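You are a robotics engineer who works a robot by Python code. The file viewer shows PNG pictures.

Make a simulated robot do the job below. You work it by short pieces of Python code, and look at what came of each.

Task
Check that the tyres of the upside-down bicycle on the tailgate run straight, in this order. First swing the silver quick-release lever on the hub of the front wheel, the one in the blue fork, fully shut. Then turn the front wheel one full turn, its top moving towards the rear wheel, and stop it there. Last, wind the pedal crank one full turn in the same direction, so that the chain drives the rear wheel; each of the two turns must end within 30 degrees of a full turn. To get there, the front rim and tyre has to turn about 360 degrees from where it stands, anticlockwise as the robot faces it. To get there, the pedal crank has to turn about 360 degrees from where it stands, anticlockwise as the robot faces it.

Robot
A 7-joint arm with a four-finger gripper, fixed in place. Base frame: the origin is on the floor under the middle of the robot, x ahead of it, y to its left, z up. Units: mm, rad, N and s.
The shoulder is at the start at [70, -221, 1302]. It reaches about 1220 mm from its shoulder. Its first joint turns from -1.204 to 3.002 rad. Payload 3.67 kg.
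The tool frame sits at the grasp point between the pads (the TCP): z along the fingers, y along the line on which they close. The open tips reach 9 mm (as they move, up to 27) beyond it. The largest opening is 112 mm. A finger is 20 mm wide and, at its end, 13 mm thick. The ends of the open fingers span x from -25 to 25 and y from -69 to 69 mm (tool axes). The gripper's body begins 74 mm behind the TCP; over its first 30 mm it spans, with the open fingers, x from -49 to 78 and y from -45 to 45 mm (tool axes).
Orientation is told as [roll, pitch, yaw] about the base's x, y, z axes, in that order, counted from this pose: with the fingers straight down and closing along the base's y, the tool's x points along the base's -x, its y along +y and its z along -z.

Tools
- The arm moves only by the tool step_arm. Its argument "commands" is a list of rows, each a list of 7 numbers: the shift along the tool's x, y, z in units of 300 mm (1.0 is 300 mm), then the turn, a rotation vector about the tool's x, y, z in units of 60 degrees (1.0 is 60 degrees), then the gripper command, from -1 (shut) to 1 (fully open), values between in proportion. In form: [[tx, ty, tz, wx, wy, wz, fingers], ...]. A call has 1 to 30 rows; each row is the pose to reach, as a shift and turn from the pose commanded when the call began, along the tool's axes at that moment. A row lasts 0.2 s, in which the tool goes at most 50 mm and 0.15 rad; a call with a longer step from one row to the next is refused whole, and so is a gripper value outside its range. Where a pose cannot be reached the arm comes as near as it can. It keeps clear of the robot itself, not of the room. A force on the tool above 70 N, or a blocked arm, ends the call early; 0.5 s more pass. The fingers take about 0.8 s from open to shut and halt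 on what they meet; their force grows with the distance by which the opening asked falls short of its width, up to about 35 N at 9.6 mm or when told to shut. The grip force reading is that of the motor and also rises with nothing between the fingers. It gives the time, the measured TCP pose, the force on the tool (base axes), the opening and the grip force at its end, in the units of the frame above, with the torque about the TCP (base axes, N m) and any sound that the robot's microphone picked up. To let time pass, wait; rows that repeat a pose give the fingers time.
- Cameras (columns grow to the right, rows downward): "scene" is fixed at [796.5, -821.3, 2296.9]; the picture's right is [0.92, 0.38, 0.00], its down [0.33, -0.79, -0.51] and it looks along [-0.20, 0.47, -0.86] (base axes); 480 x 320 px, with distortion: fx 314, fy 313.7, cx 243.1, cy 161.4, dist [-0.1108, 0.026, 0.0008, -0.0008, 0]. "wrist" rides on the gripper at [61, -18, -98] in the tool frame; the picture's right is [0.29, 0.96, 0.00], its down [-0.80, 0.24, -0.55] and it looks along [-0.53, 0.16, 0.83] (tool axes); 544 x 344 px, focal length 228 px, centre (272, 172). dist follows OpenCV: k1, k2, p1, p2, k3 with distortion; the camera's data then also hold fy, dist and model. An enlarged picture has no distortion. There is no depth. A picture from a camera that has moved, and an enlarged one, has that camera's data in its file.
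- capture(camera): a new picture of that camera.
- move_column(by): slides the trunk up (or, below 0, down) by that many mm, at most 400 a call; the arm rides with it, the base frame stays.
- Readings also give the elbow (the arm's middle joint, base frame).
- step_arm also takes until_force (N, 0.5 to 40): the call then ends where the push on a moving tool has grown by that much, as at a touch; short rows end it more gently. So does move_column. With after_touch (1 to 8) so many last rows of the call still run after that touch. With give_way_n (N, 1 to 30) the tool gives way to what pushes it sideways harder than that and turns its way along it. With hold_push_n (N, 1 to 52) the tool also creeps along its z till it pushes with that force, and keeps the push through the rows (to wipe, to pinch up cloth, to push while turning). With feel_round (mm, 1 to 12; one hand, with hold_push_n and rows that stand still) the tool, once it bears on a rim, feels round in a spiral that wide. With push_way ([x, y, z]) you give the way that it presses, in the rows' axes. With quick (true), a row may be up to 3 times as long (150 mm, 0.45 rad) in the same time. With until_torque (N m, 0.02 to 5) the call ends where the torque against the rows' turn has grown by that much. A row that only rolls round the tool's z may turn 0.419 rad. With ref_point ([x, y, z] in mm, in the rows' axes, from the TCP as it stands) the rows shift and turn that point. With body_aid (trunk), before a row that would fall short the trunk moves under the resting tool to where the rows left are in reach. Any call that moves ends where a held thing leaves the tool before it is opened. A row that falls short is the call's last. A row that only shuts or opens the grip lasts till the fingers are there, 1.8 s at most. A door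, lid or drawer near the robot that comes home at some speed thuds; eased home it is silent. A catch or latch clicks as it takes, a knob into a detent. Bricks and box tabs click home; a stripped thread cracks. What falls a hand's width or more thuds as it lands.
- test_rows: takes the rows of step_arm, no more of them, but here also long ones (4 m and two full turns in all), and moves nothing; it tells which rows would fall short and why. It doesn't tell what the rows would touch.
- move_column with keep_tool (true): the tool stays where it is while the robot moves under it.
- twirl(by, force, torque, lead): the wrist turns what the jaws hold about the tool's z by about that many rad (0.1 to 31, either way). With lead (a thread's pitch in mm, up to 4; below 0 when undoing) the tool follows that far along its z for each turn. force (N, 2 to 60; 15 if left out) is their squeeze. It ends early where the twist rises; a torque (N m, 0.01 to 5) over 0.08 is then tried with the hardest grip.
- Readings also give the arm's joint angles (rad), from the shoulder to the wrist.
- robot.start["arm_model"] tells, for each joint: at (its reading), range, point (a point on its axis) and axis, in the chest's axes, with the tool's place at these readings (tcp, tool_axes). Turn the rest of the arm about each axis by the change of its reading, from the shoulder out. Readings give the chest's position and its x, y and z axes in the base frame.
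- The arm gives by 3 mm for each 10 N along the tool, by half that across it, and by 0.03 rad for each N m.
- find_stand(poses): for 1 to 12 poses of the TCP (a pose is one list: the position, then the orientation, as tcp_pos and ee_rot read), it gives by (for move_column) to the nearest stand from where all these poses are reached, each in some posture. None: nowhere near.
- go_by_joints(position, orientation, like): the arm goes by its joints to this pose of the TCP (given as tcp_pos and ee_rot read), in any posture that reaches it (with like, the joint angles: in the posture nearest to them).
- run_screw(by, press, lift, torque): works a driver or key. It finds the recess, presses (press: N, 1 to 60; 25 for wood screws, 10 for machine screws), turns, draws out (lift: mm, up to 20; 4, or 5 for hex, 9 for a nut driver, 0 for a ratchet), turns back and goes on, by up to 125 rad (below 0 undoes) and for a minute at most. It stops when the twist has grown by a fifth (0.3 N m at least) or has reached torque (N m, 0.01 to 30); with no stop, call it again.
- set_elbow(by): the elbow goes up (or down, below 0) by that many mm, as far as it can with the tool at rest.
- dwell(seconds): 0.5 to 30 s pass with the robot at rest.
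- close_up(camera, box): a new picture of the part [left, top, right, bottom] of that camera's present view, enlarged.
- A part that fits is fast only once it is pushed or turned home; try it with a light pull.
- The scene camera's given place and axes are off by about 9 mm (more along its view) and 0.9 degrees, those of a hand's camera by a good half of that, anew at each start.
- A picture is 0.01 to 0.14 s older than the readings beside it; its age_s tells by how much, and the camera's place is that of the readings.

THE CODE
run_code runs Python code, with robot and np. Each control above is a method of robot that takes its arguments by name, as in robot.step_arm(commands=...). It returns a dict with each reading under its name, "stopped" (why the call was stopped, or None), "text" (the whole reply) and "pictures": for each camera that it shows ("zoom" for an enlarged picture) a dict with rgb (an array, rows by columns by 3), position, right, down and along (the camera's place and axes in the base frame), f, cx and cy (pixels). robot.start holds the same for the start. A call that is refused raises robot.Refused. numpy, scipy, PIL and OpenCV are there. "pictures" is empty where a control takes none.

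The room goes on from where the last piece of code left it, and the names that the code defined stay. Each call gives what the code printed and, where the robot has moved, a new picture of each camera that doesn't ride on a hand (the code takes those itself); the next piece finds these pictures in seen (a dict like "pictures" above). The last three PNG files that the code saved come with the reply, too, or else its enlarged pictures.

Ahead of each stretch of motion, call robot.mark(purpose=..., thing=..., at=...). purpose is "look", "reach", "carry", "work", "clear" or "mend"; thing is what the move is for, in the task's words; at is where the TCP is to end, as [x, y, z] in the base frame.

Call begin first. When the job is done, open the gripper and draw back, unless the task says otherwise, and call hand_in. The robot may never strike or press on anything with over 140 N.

Request:
begin()

```text
The code runs in /workdir/runs/start0.
time: 0.0
tcp_pos: [433.1, -593.6, 1788.2]
ee_rot: [0.0, -0.002, -0.001]
ft_force: [-0.2, -0.5, -0.2]
torque: [-0.01, -0.05, -0.01]
grip_width: 111.9
grip_force: 0.0
joint angles: [2.95, -0.045, -1.07, 1.155, 0.202, -1.925, -0.99]
elbow: [186.3, -228.8, 1808.9]
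trunk travel left (down, up): [-750.0, 90.0]
chest position: [-1.0, -0.1, 1300.5]
chest axes: [[1.0, -0.0002, -0.0001], [0.0002, 1.0, 0.0004], [0.0001, -0.0004, 1.0]]
at 0 s; pictures: scene
```

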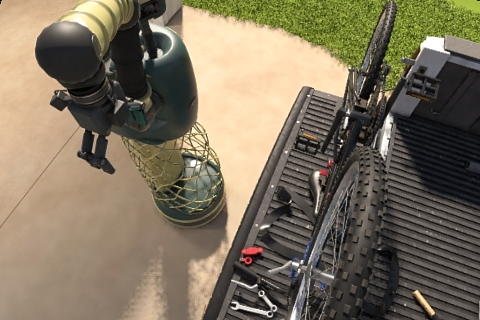

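```python
from PIL import Image
import pprint
s=robot.start
print({k:v for k,v in s.items() if k not in('pictures','text')})
for k,p in s['pictures'].items():
    print(k,{a:b for a,b in p.items() if a!='rgb'})
r=robot.capture(camera='wrist')
p=r['pictures']['wrist']; print({a:b for a,b in p.items() if a!='rgb'})
Image.fromarray(p['rgb']).resize((1088,688),Image.LANCZOS).save('w.png')
r=robot.close_up(camera='scene',box=[240,180,420,320])
p=r['pictures']['zoom']; print({a:b for a,b in p.items() if a!='rgb'}, p['rgb'].shape)
Image.fromarray(p['rgb']).save('z1.png')
r=robot.close_up(camera='scene',box=[270,0,480,200])
p=r['pictures']['zoom']; print({a:b for a,b in p.items() if a!='rgb'}, p['rgb'].shape)
Image.fromarray(p['rgb']).save('z2.png')
```

```text
{'stopped': None, 'time': 0.0, 'tcp_pos': [433.1, -593.6, 1788.2], 'ee_rot': [0.0, -0.002, -0.001], 'ft_force': [-0.2, -0.5, -0.2], 'torque': [-0.01, -0.05, -0.01], 'grip_width': 111.9, 'grip_force': 0.0, 'joint angles': [2.95, -0.045, -1.07, 1.155, 0.202, -1.925, -0.99], 'elbow': [186.3, -228.8, 1808.9], 'trunk travel left (down, up)': [-750.0, 90.0], 'chest position': [-1.0, -0.1, 1300.5], 'chest axes': [[1.0, -0.0002, -0.0001], [0.0002, 1.0, 0.0004], [0.0001, -0.0004, 1.0]], 'arm_model': {'at': [2.94996, -0.04468, -1.06971, 1.15471, 0.20193, -1.92492, -0.9896], 'range': [[-1.15192, 2.96706], [-0.40143, 2.56563], [-2.56563, 2.56563], [0.03491, 2.51327], [-2.86234, 2.86234], [-2.00713, 2.00713], [-3.00197, 3.00197]], 'point': [[69.9, -135.6, 0.1], [69.9, -220.9, 0.2], [99.5, -213.9, 153.2], [186.3, -229.6, 508.2], [264.7, -335.4, 595.3], [432.8, -591.1, 708.9], [432.8, -591.2, 653.9]], 'axis': [[0.0, -1.0, 0.0004], [0.9817, -0.0001, -0.1904], [0.1902, 0.045, 0.9807], [0.857, 0.4798, -0.1882], [0.515, -0.7833, 0.3481], [-0.8356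, -0.5493, 0.0002], [0.0006, -0.0013, -1.0]], 'slides': [False, False, False, False, False, False, False], 'tcp': [432.9, -591.4, 487.4], 'tool_axes': [[-1.0, -0.0004, -0.0006], [-0.0004, 1.0, -0.0013], [0.0006, -0.0013, -1.0]]}}
scene {'position': array([ 796.5, -821.3, 2296.9]), 'right': array([0.9233, 0.384 , 0.    ]), 'down': array([ 0.3299, -0.7932, -0.512 ]), 'along': array([-0.1966,  0.4727, -0.859 ]), 'f': 314.0, 'cx': 243.1, 'cy': 161.4, 'fy': 313.7, 'dist': array([-0.1108,  0.026 ,  0.0008, -0.0008,  0.    ]), 'model': 'radial', 'age_s': 0.121}
wrist {'position': array([ 372.9, -610.9, 1886.6]), 'right': array([-2.884e-01,  9.575e-01, -8.000e-04]), 'down': array([0.7977, 0.2407, 0.553 ]), 'along': array([ 0.5297,  0.1588, -0.8332]), 'f': 227.8, 'cx': 272.0, 'cy': 172.0, 'age_s': 0.119}
{'position': array([ 372.9, -610.9, 1886.6]), 'right': array([-2.884e-01,  9.575e-01, -8.000e-04]), 'down': array([0.7977, 0.2407, 0.553 ]), 'along': array([ 0.5297,  0.1588, -0.8332]), 'f': 227.8, 'cx': 272.0, 'cy': 172.0, 'age_s': 0.119}
{'position': array([ 796.5, -821.3, 2296.9]), 'right': array([0.9233, 0.384 , 0.    ]), 'down': array([ 0.3299, -0.7932, -0.512 ]), 'along': array([-0.1966,  0.4727, -0.859 ]), 'f': 668.2, 'cx': 42.5, 'cy': -39.6, 'age_s': 0.121} (320, 480, 3)
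{'position': array([ 796.5, -821.3, 2296.9]), 'right': array([0.9233, 0.384 , 0.    ]), 'down': array([ 0.3299, -0.7932, -0.512 ]), 'along': array([-0.1966,  0.4727, -0.859 ]), 'f': 460.7, 'cx': 90.3, 'cy': 259.7, 'age_s': 0.121} (320, 480, 3)
at 0 s; pictures: w.png, z1.png, z2.png
```

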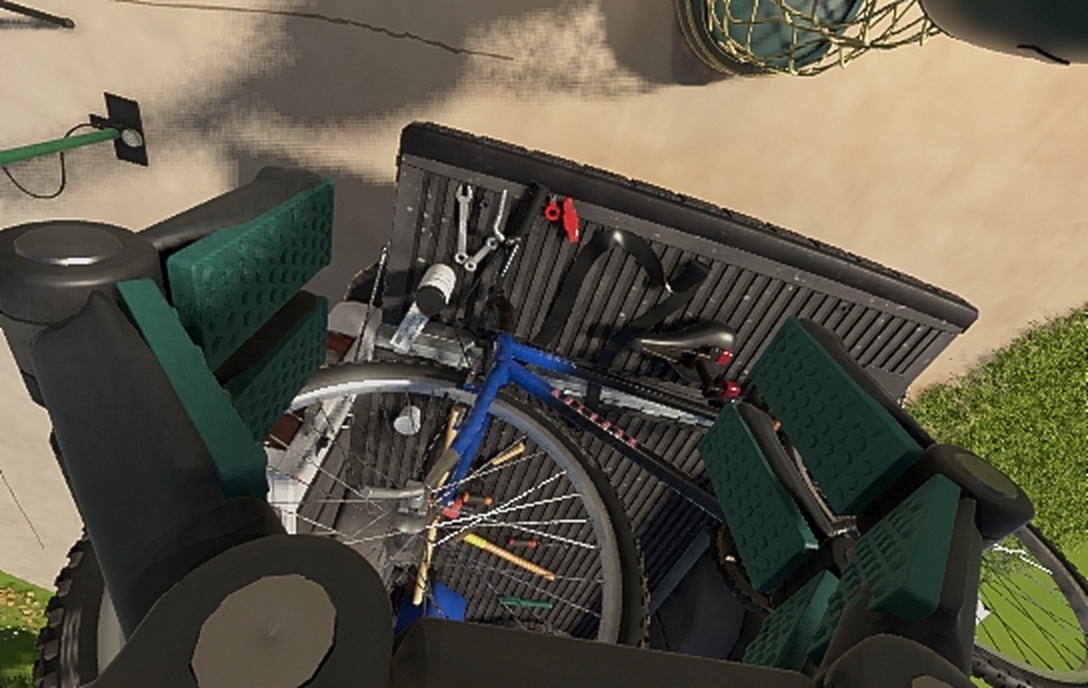

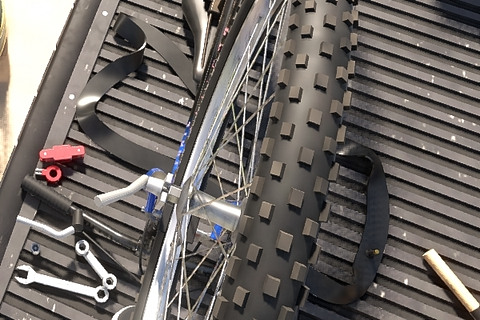

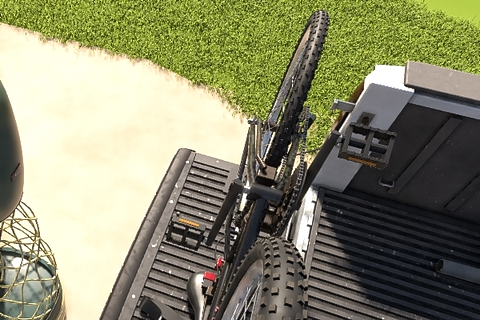

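```python
import cv2
def zoom(cam,box,name,scale=2):
    r=robot.close_up(camera=cam,box=box)
    p=r['pictures']['zoom']
    im=Image.fromarray(p['rgb']); im=im.resize((im.width*scale,im.height*scale),Image.LANCZOS); im.save(name)
    print(name,{a:b for a,b in p.items() if a!='rgb'})
    return p
Z={}
Z['s_lever']=zoom('scene',[258,240,348,300],'a.png')
Z['w_lever']=zoom('wrist',[165,215,260,275],'b.png')
Z['s_crank']=zoom('scene',[285,50,450,160],'c.png')
```

```text
a.png {'position': array([ 796.5, -821.3, 2296.9]), 'right': array([0.9233, 0.384 , 0.    ]), 'down': array([ 0.3299, -0.7932, -0.512 ]), 'along': array([-0.1966,  0.4727, -0.859 ]), 'f': 1563.7, 'cx': -67.9, 'cy': -394.6, 'age_s': 0.121}
b.png {'position': array([ 372.9, -610.9, 1886.6]), 'right': array([-2.884e-01,  9.575e-01, -8.000e-04]), 'down': array([0.7977, 0.2407, 0.553 ]), 'along': array([ 0.5297,  0.1588, -0.8332]), 'f': 1304.6, 'cx': 612.7, 'cy': -246.0, 'age_s': 0.119}
c.png {'position': array([ 796.5, -821.3, 2296.9]), 'right': array([0.9233, 0.384 , 0.    ]), 'down': array([ 0.3299, -0.7932, -0.512 ]), 'along': array([-0.1966,  0.4727, -0.859 ]), 'f': 843.4, 'cx': -113.1, 'cy': 321.7, 'age_s': 0.121}
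at 0 s; pictures: a.png, b.png, c.png
```

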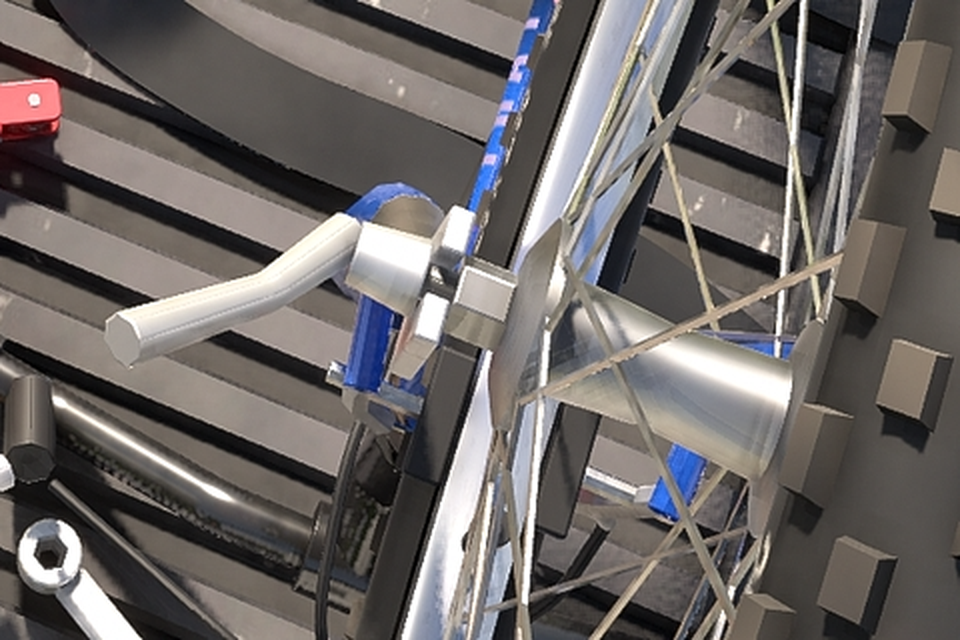

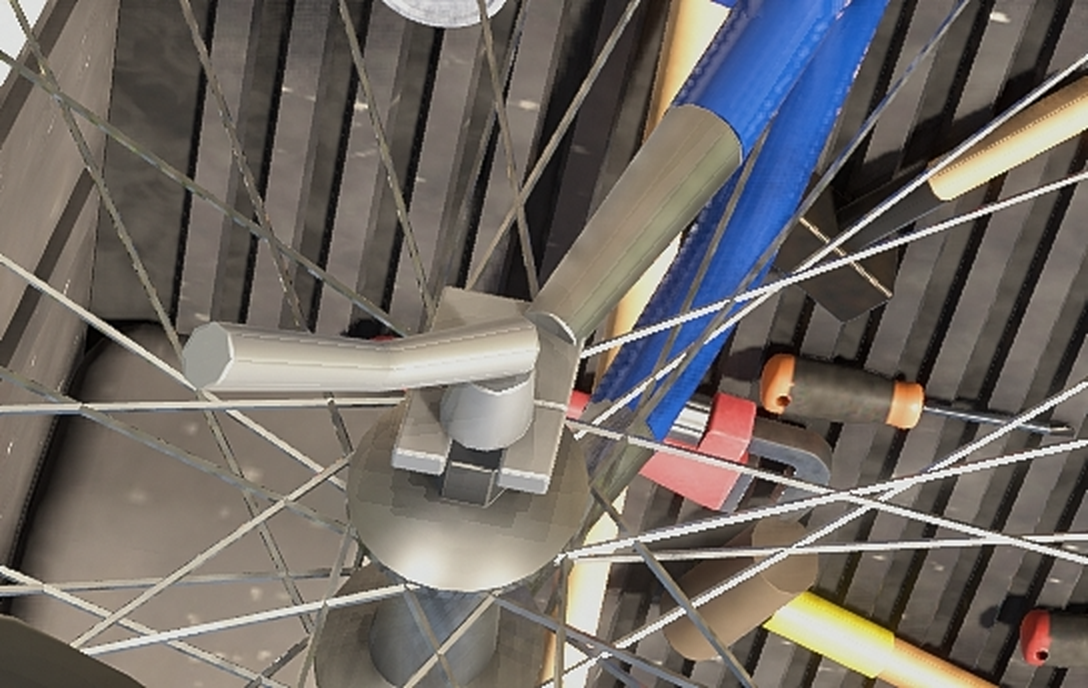

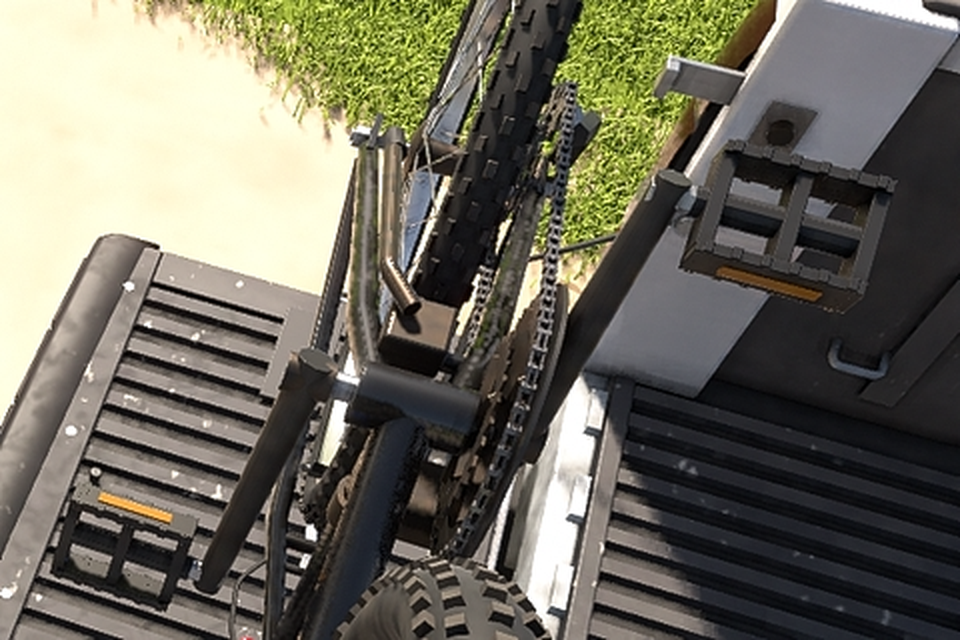

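```python
def ray(p,u,v,scale=1):
    u=u/scale; v=v/scale
    if 'dist' in p and p.get('dist') is not None:
        K=np.array([[p['f'],0,p['cx']],[0,p.get('fy',p['f']),p['cy']],[0,0,1]])
        x,y=cv2.undistortPoints(np.array([[[u,v]]],float),K,np.array(p['dist']))[0,0]
    else:
        x=(u-p['cx'])/p['f']; y=(v-p['cy'])/p['f']
    d=np.array(p['along'])+x*np.array(p['right'])+y*np.array(p['down'])
    return np.array(p['position'],float),d/np.linalg.norm(d)
def tri(*rays):
    A=np.zeros((3,3));b=np.zeros(3)
    for o,d in rays:
        M=np.eye(3)-np.outer(d,d);A+=M;b+=M@o
    X=np.linalg.solve(A,b)
    return X,[round(float(np.linalg.norm(np.cross(X-o,d))),1) for o,d in rays]
def proj(p,X,scale=1):
    X=np.atleast_2d(X)-np.array(p['position'])
    c=np.stack([X@p['right'],X@p['down'],X@p['along']],1)
    if 'dist' in p and p.get('dist') is not None:
        K=np.array([[p['f'],0,p['cx']],[0,p.get('fy',p['f']),p['cy']],[0,0,1]])
        return cv2.projectPoints(c,np.zeros(3),np.zeros(3),K,np.array(p['dist']))[0][:,0]*scale
    return np.stack([p['cx']+p['f']*c[:,0]/c[:,2],p['cy']+p['f']*c[:,1]/c[:,2]],1)*scale
def onplane(r,ax,val):
    o,d=r; t=(val-o[ax])/d[ax]; return o+t*d
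np.set_printoptions(precision=1,suppress=True)
for n,a,b in [('tip',(122,338),(207,355)),('bend',(268,292),(390,365)),('root',(355,232),(530,345)),('dropout far prong top',(459,215),(522,476)),('dropout near prong',(432,305),(418,455)),('flange c',(520,330),(468,490))]:
    print(n,tri(ray(Z['s_lever'],*a,2),ray(Z['w_lever'],*b,2)))
Z['w_wheel']=zoom('wrist',[110,160,350,344],'a.png')
Z['w_crank']=zoom('wrist',[320,170,480,310],'b.png')
Z['w_rear']=zoom('wrist',[430,230,544,344],'c.png')
```

```text
tip (array([ 794.9, -673.2, 1581.4]), [1.8, 1.8])
bend (array([ 822.5, -644.9, 1555.8]), [1.0, 1.0])
root (array([ 837.7, -619.5, 1534.1]), [1.8, 1.8])
dropout far prong top (array([ 857.5, -612.9, 1551.3]), [3.6, 3.6])
dropout near prong (array([ 857.8, -634.4, 1550.6]), [3.5, 3.5])
flange c (array([ 879.9, -626.2, 1540.1]), [0.5, 0.5])
a.png {'position': array([ 372.9, -610.9, 1886.6]), 'right': array([-0.3,  1. , -0. ]), 'down': array([0.8, 0.2, 0.6]), 'along': array([ 0.5,  0.2, -0.8]), 'f': 425.9, 'cx': 350.5, 'cy': 22.4, 'age_s': 0.119}
b.png {'position': array([ 372.9, -610.9, 1886.6]), 'right': array([-0.3,  1. , -0. ]), 'down': array([0.8, 0.2, 0.6]), 'along': array([ 0.5,  0.2, -0.8]), 'f': 559.8, 'cx': -42.5, 'cy': 4.9, 'age_s': 0.119}
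c.png {'position': array([ 372.9, -610.9, 1886.6]), 'right': array([-0.3,  1. , -0. ]), 'down': array([0.8, 0.2, 0.6]), 'along': array([ 0.5,  0.2, -0.8]), 'f': 687.5, 'cx': -276.8, 'cy': -175.0, 'age_s': 0.119}
at 0 s; pictures: a.png, b.png, c.png
```

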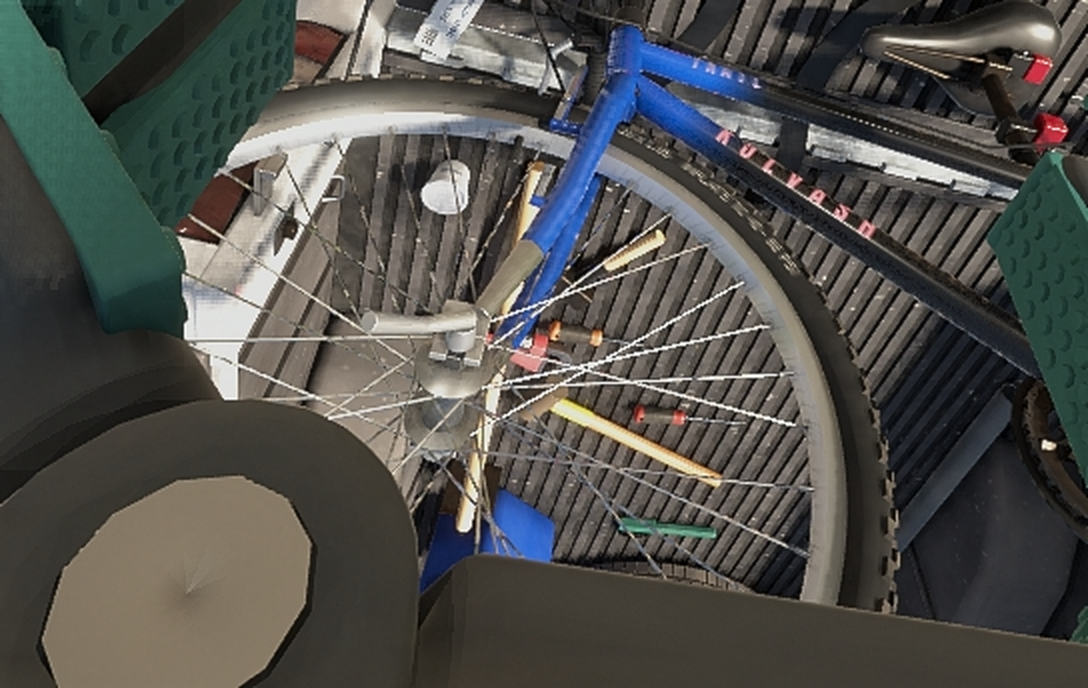

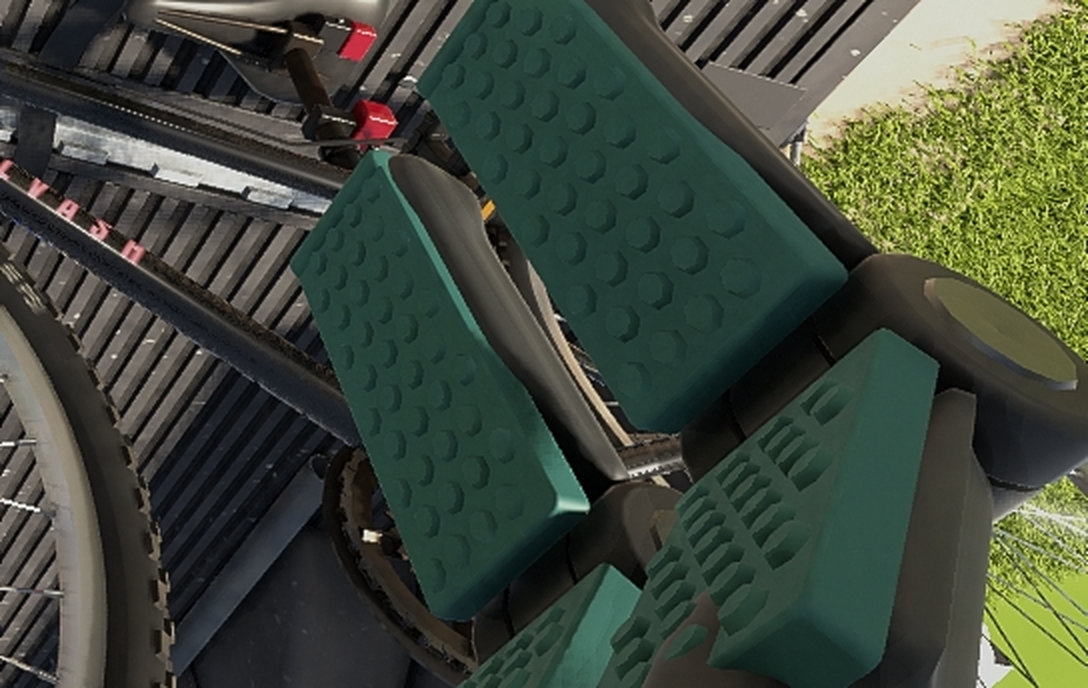

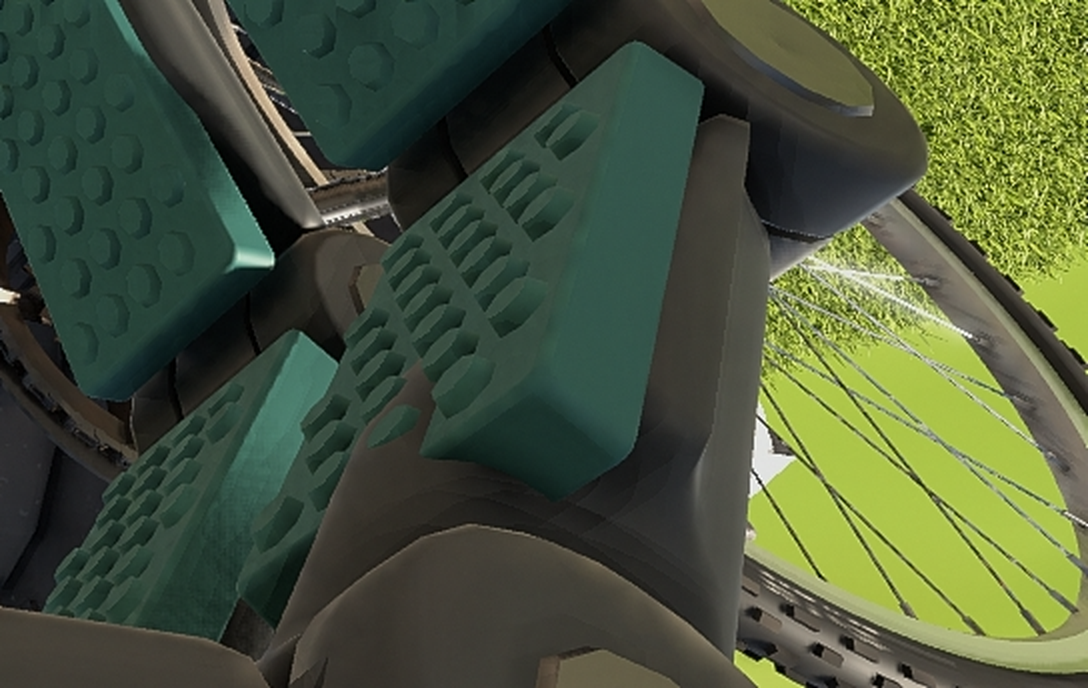

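```python
Z['s_rear']=zoom('scene',[325,55,385,95],'a.png')
Z['s_lever2']=zoom('scene',[265,250,325,290],'b.png')
Z['w_lever2']=zoom('wrist',[175,228,235,266],'c.png')
c=Z['s_crank']
for n,uv,x in [('BB near',(362,390),880),('BB far',(478,420),950),('crank near hub',(312,365),850),('near pedal eye',(207,575),835),('near pedal out',(65,530),735),('far eye',(670,190),995),('far pedal out',(878,245),1095),('rear axle near',(360,135),845)]:
    print(n,[onplane(ray(c,*uv,2),0,x+d) for d in(-30,-15,0,15)])
```

```text
a.png {'position': array([ 796.5, -821.3, 2296.9]), 'right': array([0.9, 0.4, 0. ]), 'down': array([ 0.3, -0.8, -0.5]), 'along': array([-0.2,  0.5, -0.9]), 'f': 2321.5, 'cx': -611.8, 'cy': 817.9, 'age_s': 0.121}
b.png {'position': array([ 796.5, -821.3, 2296.9]), 'right': array([0.9, 0.4, 0. ]), 'down': array([ 0.3, -0.8, -0.5]), 'along': array([-0.2,  0.5, -0.9]), 'f': 2360.1, 'cx': -159.6, 'cy': -672.7, 'age_s': 0.121}
c.png {'position': array([ 372.9, -610.9, 1886.6]), 'right': array([-0.3,  1. , -0. ]), 'down': array([0.8, 0.2, 0.6]), 'along': array([ 0.5,  0.2, -0.8]), 'f': 2062.4, 'cx': 878.5, 'cy': -506.9, 'age_s': 0.119}
BB near [array([ 850. , -309.1, 1744.9]), array([ 865. , -165.5, 1590.2]), array([ 880. ,  -21.8, 1435.4]), array([ 895. ,  121.8, 1280.6])]
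BB far [array([ 920. , -193.4, 1623.8]), array([ 935. , -117.1, 1542. ]), array([ 950. ,  -40.9, 1460.3]), array([ 965. ,   35.4, 1378.5])]
crank near hub [array([ 820. , -429.4, 1878.9]), array([ 835. , -179.3, 1612.1]), array([ 850. ,   70.8, 1345.3]), array([ 865. ,  321. , 1078.5])]
near pedal eye [array([ 805. , -632.3, 2034.4]), array([ 820. , -298.8, 1571.1]), array([ 835. ,   34.7, 1107.9]), array([850. , 368.2, 644.7])]
near pedal out [array([ 705. ,   91.3, 1026.4]), array([ 720. ,  -58.3, 1234.7]), array([ 735. , -207.9, 1443. ]), array([ 750. , -357.5, 1651.2])]
far eye [array([ 965. ,  -90.8, 1704.8]), array([ 980. ,  -25.8, 1652. ]), array([ 995. ,   39.2, 1599.3]), array([1010. ,  104.3, 1546.6])]
far pedal out [array([1065. ,  -79.5, 1696.2]), array([1080. ,  -38. , 1662.6]), array([1095. ,    3.4, 1629. ]), array([1110. ,   44.8, 1595.5])]
rear axle near [array([ 815. , -191.7, 1772. ]), array([ 830. ,  318.8, 1346.4]), array([845. , 829.3, 920.8]), array([ 860. , 1339.8,  495.1])]
at 0 s; pictures: a.png, b.png, c.png
```

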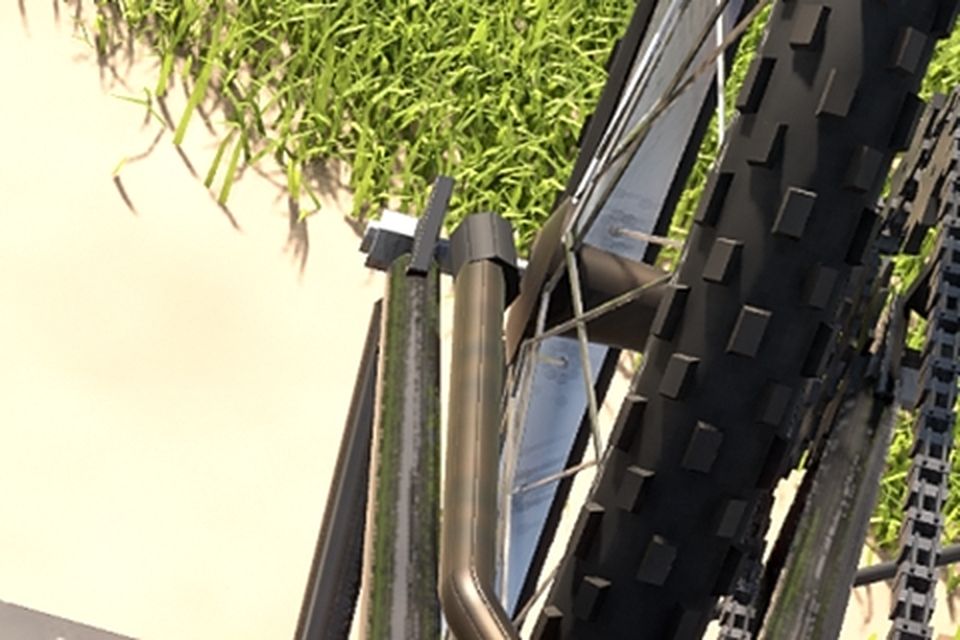

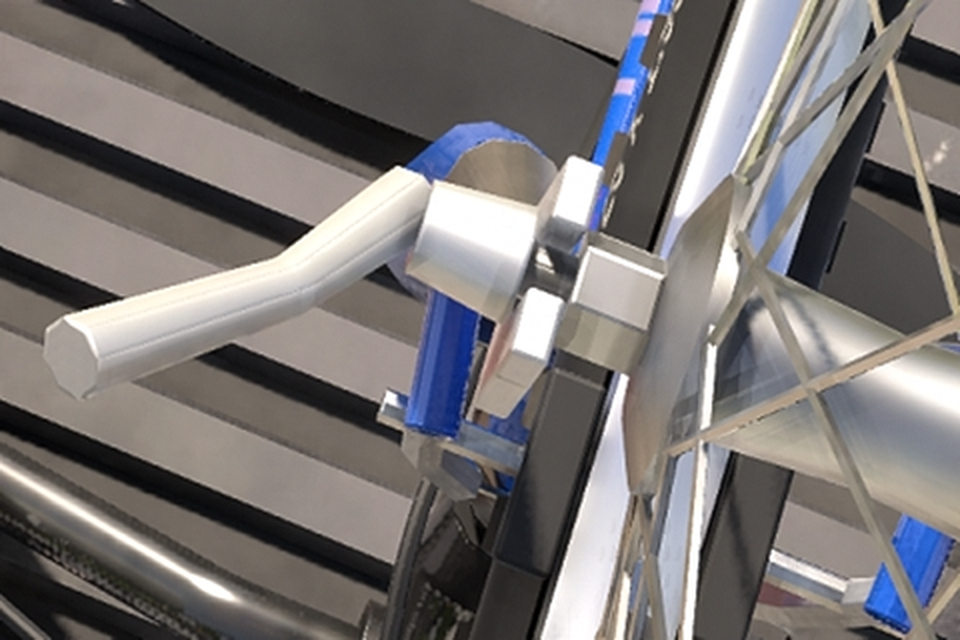

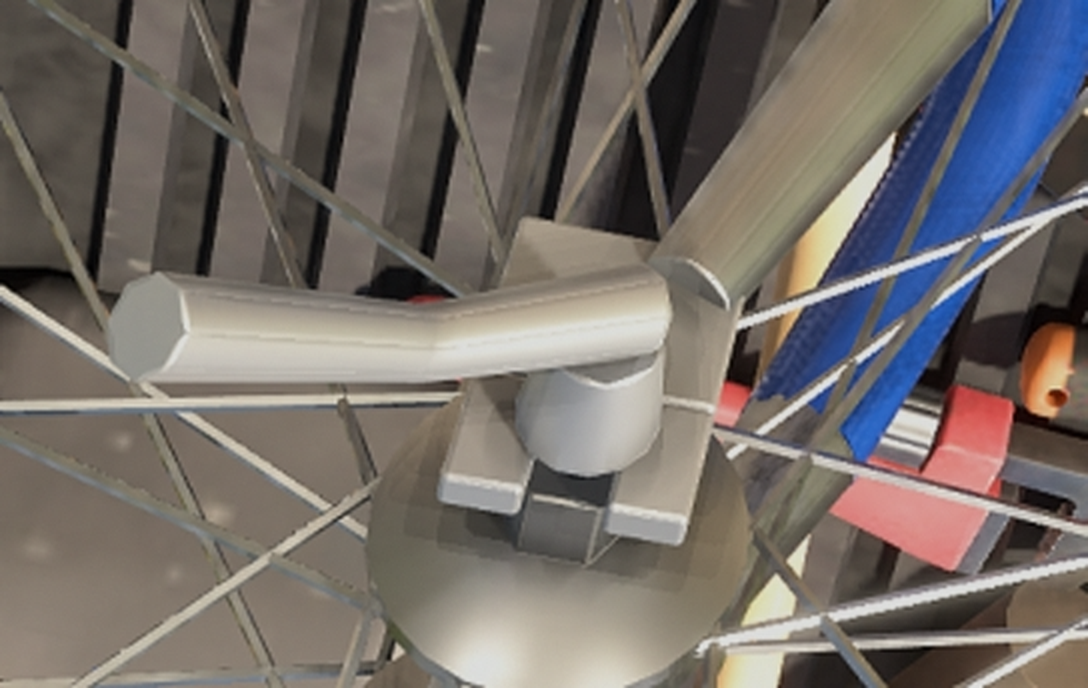

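```python
from scipy.spatial.transform import Rotation as Rot, Slerp
np.set_printoptions(precision=2,suppress=True)
S,W=Z['s_lever2'],Z['w_lever2']
for n,a,b in [('tip',(72,355),(148,325)),('bend',(295,282),(435,345)),('root',(420,195),(655,305)),('cap out',(420,232),(593,345)),('cap in',(520,265),(590,410)),
  ('prong+y corner out',(570,157),(685,518)),('prong-y corner out',(515,350),(441,475))]:
    print(n,tri(ray(S,*a,2),ray(W,*b,2)))
R0=np.diag([-1.,1,-1])
def Rof(e): return Rot.from_euler('xyz',e).as_matrix()@R0
def eul(R): return Rot.from_matrix(R@R0.T).as_euler('xyz')
class St: pass
st=St(); st.p=np.array(s['tcp_pos']); st.R=Rof(s['ee_rot']); st.g=1.0; st.last=s
def rows_of(poses):
    out=[]
    for p,R,g in poses:
        t=st.R.T@(np.array(p)-st.p)/300
        w=Rot.from_matrix(st.R.T@R).as_rotvec()/(np.pi/3)
        out.append([*map(float,t),*map(float,w),float(np.clip(g,-1,1))])
    return out
def line(p0,R0_,g0,p1,R1,g1,dl=42,da=0.125,n=None,ease=True):
    p0=np.array(p0,float);p1=np.array(p1,float)
    rv=Rot.from_matrix(R0_.T@R1).as_rotvec()
    if n is None: n=int(np.ceil(max(np.linalg.norm(p1-p0)/dl,np.linalg.norm(rv)/da,1)*(1.15 if ease else 1)))
    out=[]
    for i in range(1,n+1):
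        u=i/n
        if ease: u=0.55*u+0.45*(3*u*u-2*u**3)
        out.append((p0+u*(p1-p0),R0_@Rot.from_rotvec(u*rv).as_matrix(),g0+(g1-g0)*min(1,i/n*1.3)))
    return out
def brief(r):
    print({k:r.get(k) for k in ('stopped','time','tcp_pos','ee_rot','ft_force','torque','grip_width','grip_force','joint angles','elbow')})
    ex={k:v for k,v in r.items() if k not in ('stopped','time','tcp_pos','ee_rot','ft_force','torque','grip_width','grip_force','joint angles','elbow','text','pictures','chest position','chest axes','trunk travel left (down, up)')}
    if ex: print(ex)
def go(poses,**kw):
    r=robot.step_arm(commands=rows_of(poses),**kw)
    st.last=r
    pm=np.array(r['tcp_pos']);Rm=Rof(r['ee_rot'])
    if r['stopped'] is None and np.linalg.norm(pm-poses[-1][0])<12:
        st.p,st.R=np.array(poses[-1][0],float),poses[-1][1]
    else:
        st.p,st.R=pm,Rm; print('RESYNC',r['text'][:600])
    st.g=poses[-1][2]
    brief(r); return r
def test(poses):
    r=robot.test_rows(commands=rows_of(poses)); print(r['text']); return r
X=np.array([1.,0,0])
b=np.array([0,-0.75,0.66]); b/=np.linalg.norm(b); a=np.cross(b,X)
P=np.array([835,-626,1540.])
def Rpsi(psi):
    psi=np.radians(psi)
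    z=-(np.cos(psi)*b+np.sin(psi)*(-X)); x=-np.sin(psi)*b+np.cos(psi)*(-X)
    return np.stack([x,np.cross(z,x),z],1)
def sh(s_,h): return P+s_*b-h*X
print(a,Rpsi(60))
pA=sh(135,140); print(pA)
path=line(st.p,st.R,1,pA,Rpsi(62),-1)
print(len(path)); test(path)
```

```text
tip (array([ 795.12, -673.06, 1581.2 ]), [1.9, 1.9])
bend (array([ 822.8 , -644.51, 1556.33]), [1.4, 1.4])
root (array([ 837.38, -619.7 , 1533.86]), [2.1, 2.1])
cap out (array([ 838.86, -626.38, 1540.32]), [1.7, 1.7])
cap in (array([ 854.82, -624.86, 1538.42]), [1.9, 1.9])
prong+y corner out (array([ 856.22, -609.53, 1550.66]), [1.8, 1.8])
prong-y corner out (array([ 856.8 , -640.58, 1550.6 ]), [2.2, 2.2])
[-0.    0.66  0.75] [[-0.5  -0.    0.87]
 [ 0.65  0.66  0.38]
 [-0.57  0.75 -0.33]]
[ 695.   -727.35 1629.18]
13
every row is in reach
at 0 s; pictures: scene
```

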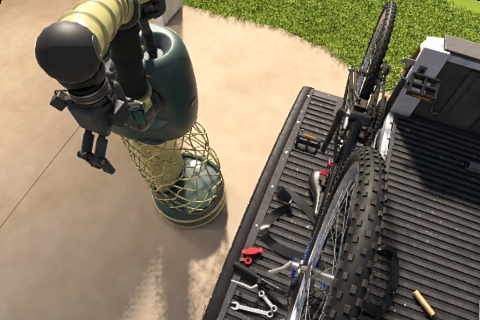

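```python
W0=s['pictures']['wrist']; S0=s['pictures']['scene']
pA=sh(158,138)
robot.mark(purpose='reach',thing='silver quick-release lever',at=[float(v) for v in sh(98,26)])
r=go(line(st.p,st.R,1,pA,Rpsi(62),-1))
def cap(name,cam='wrist',scale=2):
    p=robot.capture(camera=cam)['pictures'][cam]
    im=Image.fromarray(p['rgb']); im.resize((im.width*scale,im.height*scale),Image.LANCZOS).save(name); return p
W1=cap('a.png')
uv=proj(W1,[[795,-673,1581],[838,-626,1540]]);print(uv)
m=uv.mean(0)
Z['w1_lever']=zoom('wrist',[int(m[0]-70),max(0,int(m[1]-45)),int(m[0]+70),max(0,int(m[1]-45))+90],'b.png')
```

```text
{'stopped': None, 'time': 3.2, 'tcp_pos': [698.0, -741.8, 1647.1], 'ee_rot': [1.175, -0.626, -0.954], 'ft_force': [0.3, 0.4, -0.3], 'torque': [-0.01, 0.0, -0.03], 'grip_width': 0.0, 'grip_force': 29.1, 'joint angles': [2.789, 0.305, -0.998, 1.278, 1.412, -1.382, -0.761], 'elbow': [256.7, -407.7, 1751.3]}
{"joints allow a turn about the tool's z of": [3.665, -2.269]}
[[280.55  54.92]
 [289.31  11.95]]
b.png {'position': array([ 583.5, -747.7, 1628.3]), 'right': array([-0.13,  0.83,  0.55]), 'down': array([-0.11, -0.56,  0.82]), 'along': array([0.98, 0.05, 0.17]), 'f': 870.8, 'cx': 226.1, 'cy': 657.4, 'age_s': 0.12}
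at 3 s; pictures: scene, a.png, b.png
```

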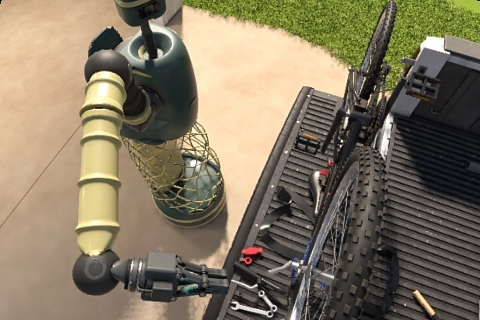

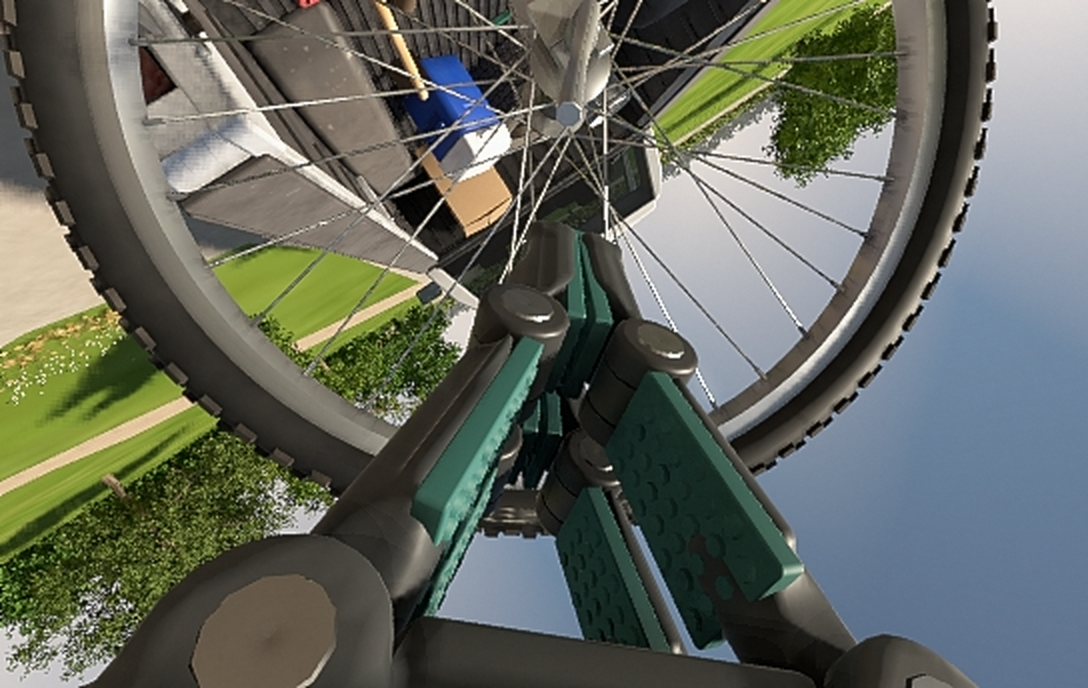

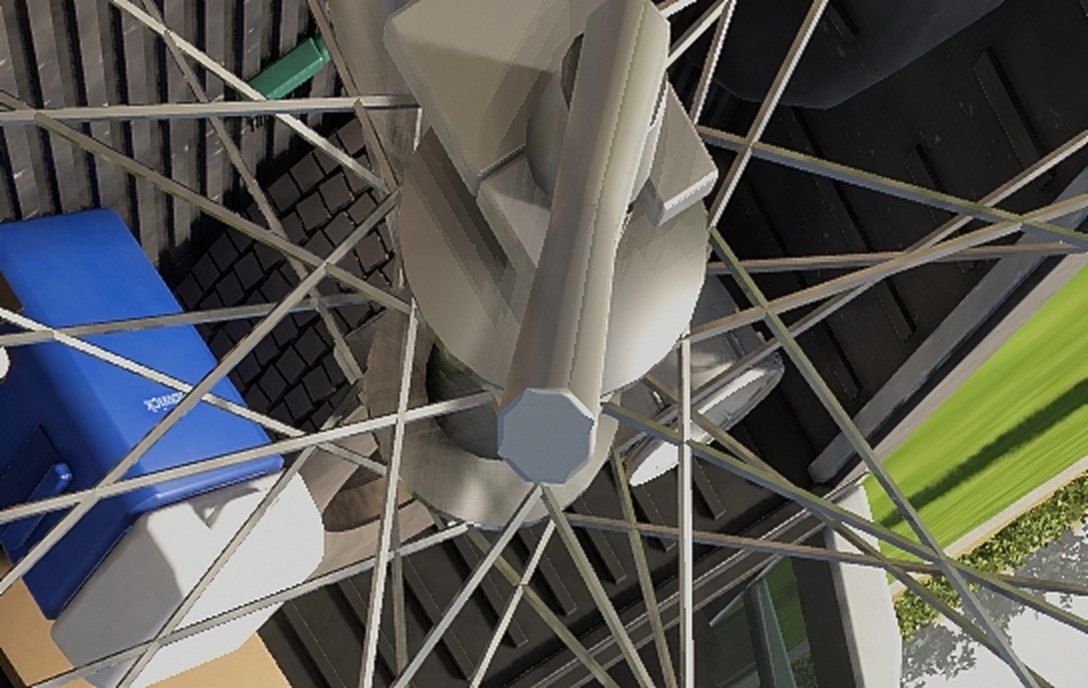

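```python
V=Z['w1_lever']
print('tip',tri(ray(V,546,436,2),ray(W,148,325,2)),tri(ray(V,546,436,2),ray(W,148,325,2),ray(S,72,355,2)))
print('prong +y',tri(ray(V,716,172,2),ray(W,685,518,2)))
print('prong -y',tri(ray(V,414,152,2),ray(W,441,475,2)))
Z['s_f']=zoom('scene',[180,245,270,305],'a.png')
Z['w1_f']=zoom('wrist',[235,100,345,170],'b.png')
p1=np.array(r['tcp_pos']);R1=Rof(r['ee_rot'])
pts=[p1+R1@np.array(v) for v in [(0,0,0),(25,0,0),(-25,0,0),(25,0,27),(-25,0,27),(25,13,27),(25,-13,27),(15,0,27)]]
print(proj(Z['s_f'],pts,2));print(proj(Z['w1_f'],pts,2))
print(st.p,p1)
```

```text
tip (array([ 787.71, -673.75, 1585.8 ]), [0.0, 0.0]) (array([ 794.22, -672.57, 1583.32]), [1.6, 2.7, 1.7])
prong +y (array([ 846.81, -611.03, 1556.03]), [0.4, 0.4])
prong -y (array([ 879.64, -640.52, 1526.08]), [7.4, 7.4])
a.png {'position': array([ 796.5, -821.3, 2296.9]), 'right': array([0.92, 0.38, 0.  ]), 'down': array([ 0.33, -0.79, -0.51]), 'along': array([-0.2 ,  0.47, -0.86]), 'f': 1589.9, 'cx': 333.8, 'cy': -427.2, 'age_s': 0.122}
b.png {'position': array([ 583.5, -747.7, 1628.3]), 'right': array([-0.13,  0.83,  0.55]), 'down': array([-0.11, -0.56,  0.82]), 'along': array([0.98, 0.05, 0.17]), 'f': 1119.6, 'cx': 183.5, 'cy': 353.8, 'age_s': 0.12}
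[[355.28 371.48]
 [344.09 280.62]
 [367.33 469.31]
 [474.07 291.46]
 [506.87 478.76]
 [489.34 240.45]
 [459.   341.8 ]
 [480.25 326.78]]
[[ 364.51  690.07]
 [ 521.14  253.94]
 [ 239.91 1037.03]
 [ 493.53   68.99]
 [ 258.77  768.3 ]
 [ 710.03  134.3 ]
 [ 269.75    1.48]
 [ 438.98  231.49]]
[ 697.   -744.61 1644.38] [ 698.  -741.8 1647.1]
at 3 s; pictures: a.png, b.png
```

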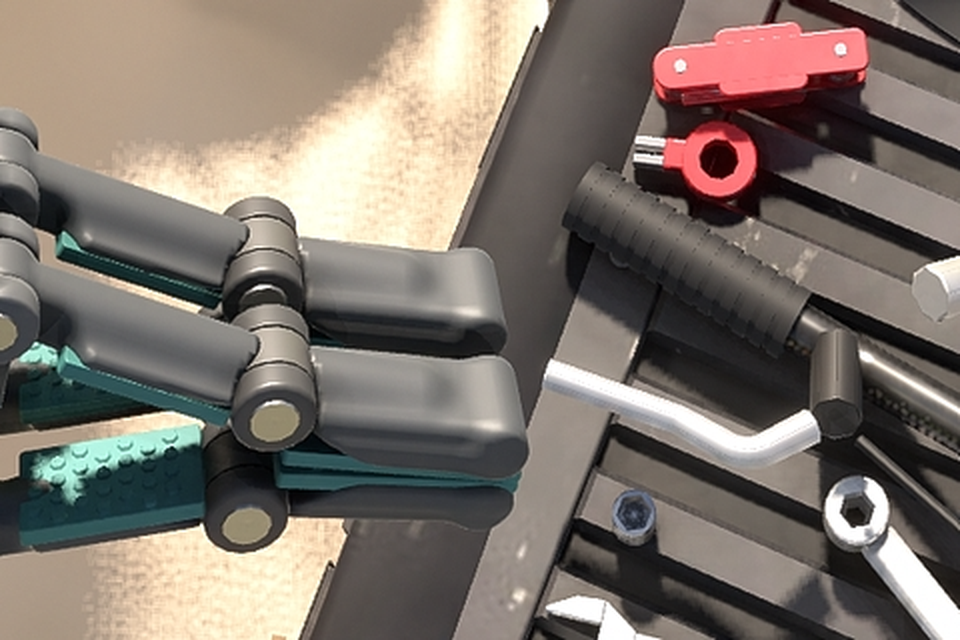

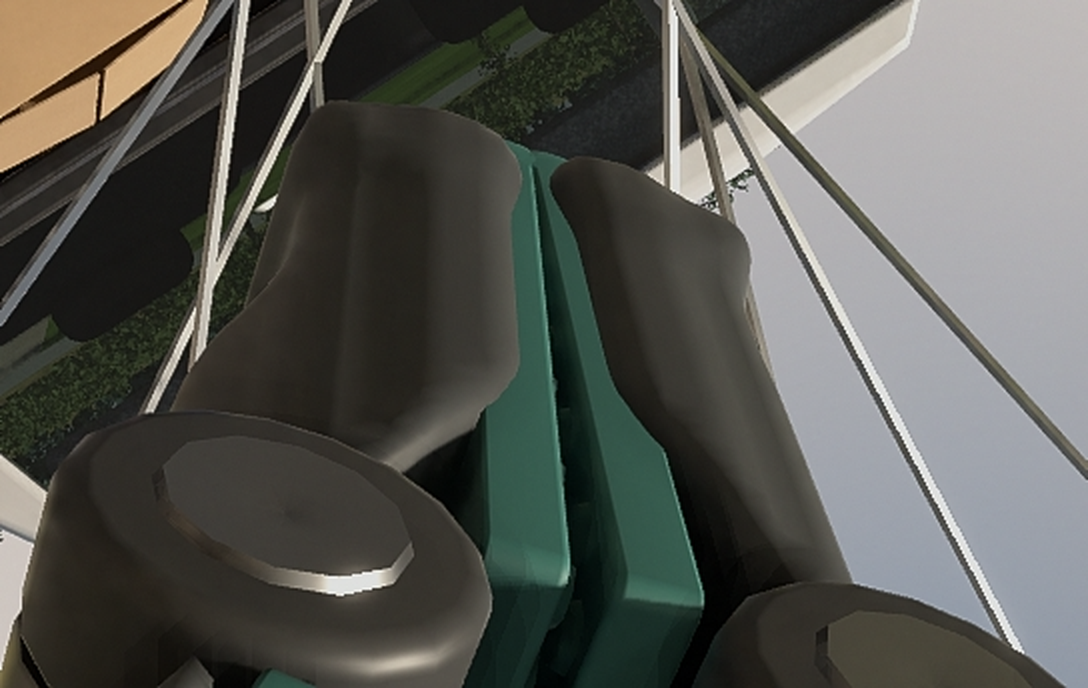

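```python
Z['w1_l']=zoom('wrist',[0,0,220,140],'a.png')
Z['w1_r']=zoom('wrist',[330,0,544,136],'b.png')
Z['w1_m']=zoom('wrist',[140,0,300,102],'c.png')
Z['w1_lb']=zoom('wrist',[40,120,240,247],'d.png')
Z['w1_rb']=zoom('wrist',[320,115,520,242],'e.png')
POSE={0:(np.array(s['tcp_pos']),Rof(s['ee_rot'])),1:(p1,R1)}
Image.open('a.png').save('a2.png');Image.open('b.png').save('b2.png');Image.open('c.png').save('c2.png')
```

```text
a.png {'position': array([ 583.5, -747.7, 1628.3]), 'right': array([-0.13,  0.83,  0.55]), 'down': array([-0.11, -0.56,  0.82]), 'along': array([0.98, 0.05, 0.17]), 'f': 559.8, 'cx': 668.3, 'cy': 422.6, 'age_s': 0.12}
b.png {'position': array([ 583.5, -747.7, 1628.3]), 'right': array([-0.13,  0.83,  0.55]), 'down': array([-0.11, -0.56,  0.82]), 'along': array([0.98, 0.05, 0.17]), 'f': 576.3, 'cx': -144.0, 'cy': 435.1, 'age_s': 0.12}
c.png {'position': array([ 583.5, -747.7, 1628.3]), 'right': array([-0.13,  0.83,  0.55]), 'down': array([-0.11, -0.56,  0.82]), 'along': array([0.98, 0.05, 0.17]), 'f': 768.4, 'cx': 447.4, 'cy': 580.1, 'age_s': 0.12}
d.png {'position': array([ 583.5, -747.7, 1628.3]), 'right': array([-0.13,  0.83,  0.55]), 'down': array([-0.11, -0.56,  0.82]), 'along': array([0.98, 0.05, 0.17]), 'f': 617.1, 'cx': 629.5, 'cy': 140.9, 'age_s': 0.12}
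e.png {'position': array([ 583.5, -747.7, 1628.3]), 'right': array([-0.13,  0.83,  0.55]), 'down': array([-0.11, -0.56,  0.82]), 'along': array([0.98, 0.05, 0.17]), 'f': 617.1, 'cx': -128.9, 'cy': 154.4, 'age_s': 0.12}
at 3 s; pictures: a2.png, b2.png, c2.png
```

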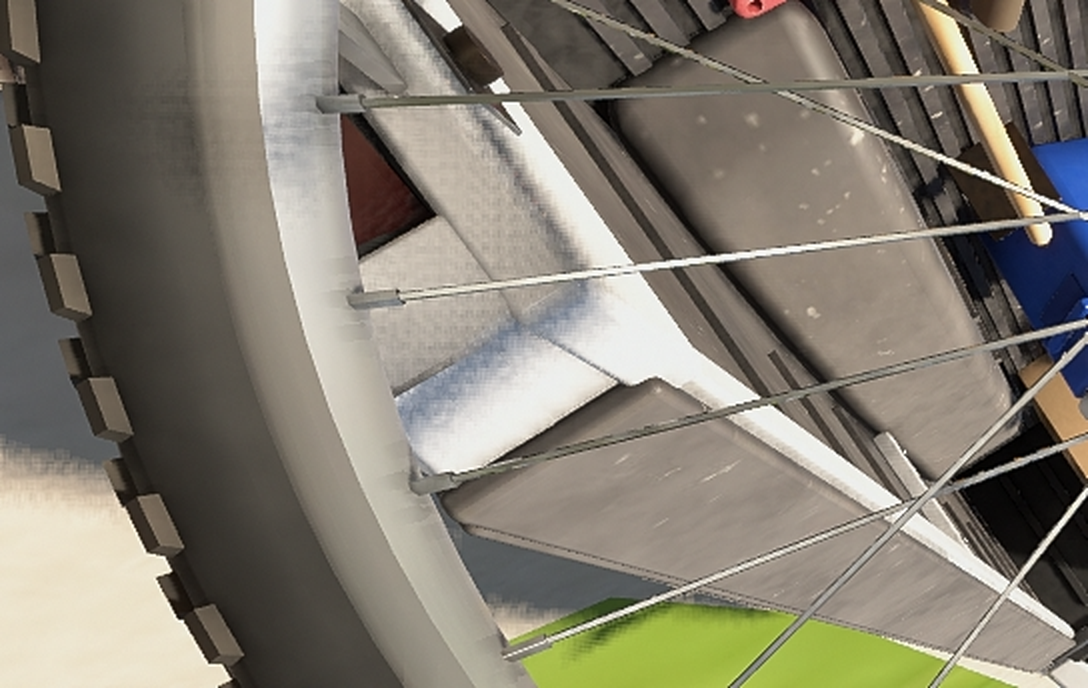

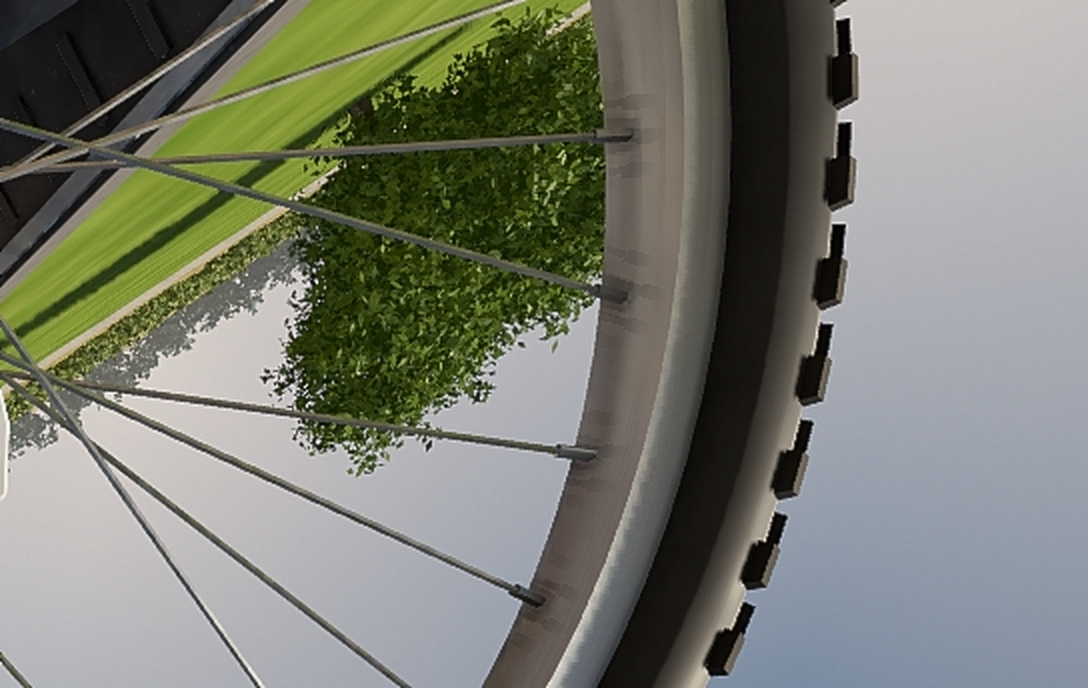

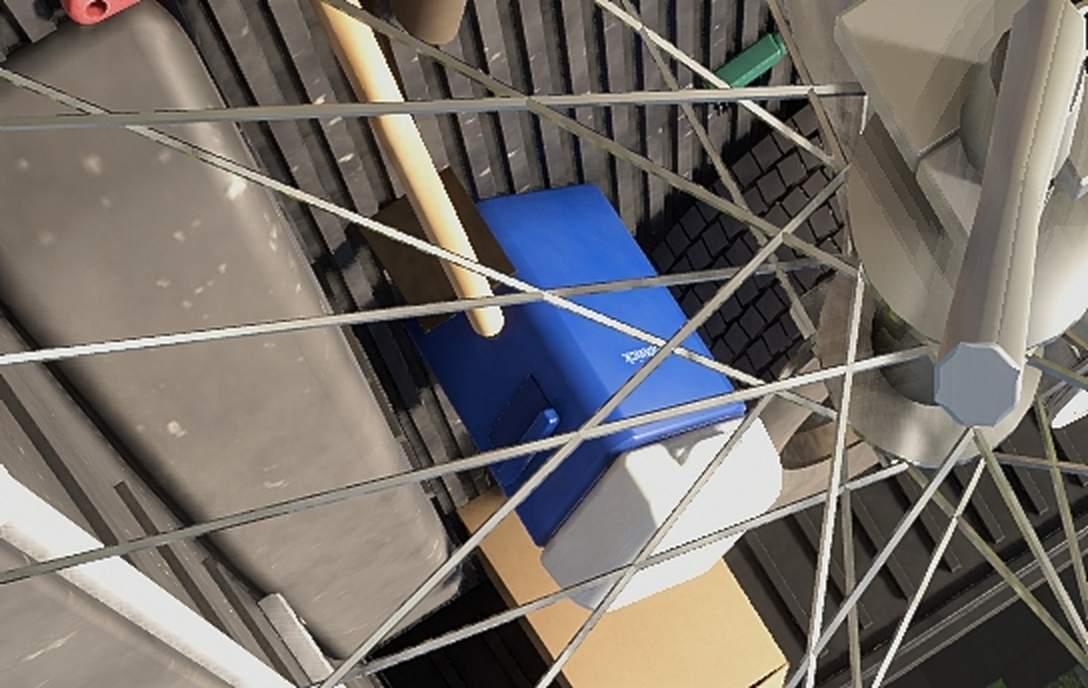

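```python
Image.open('d.png').save('d2.png');Image.open('e.png').save('e2.png')
Z['s_wheel']=zoom('scene',[280,130,420,224],'f2.png')
```

```text
f2.png {'position': array([ 796.5, -821.3, 2296.9]), 'right': array([0.92, 0.38, 0.  ]), 'down': array([ 0.33, -0.79, -0.51]), 'along': array([-0.2 ,  0.47, -0.86]), 'f': 1022.7, 'cx': -120.6, 'cy': 107.2, 'age_s': 0.122}
at 3 s; pictures: d2.png, e2.png, f2.png
```

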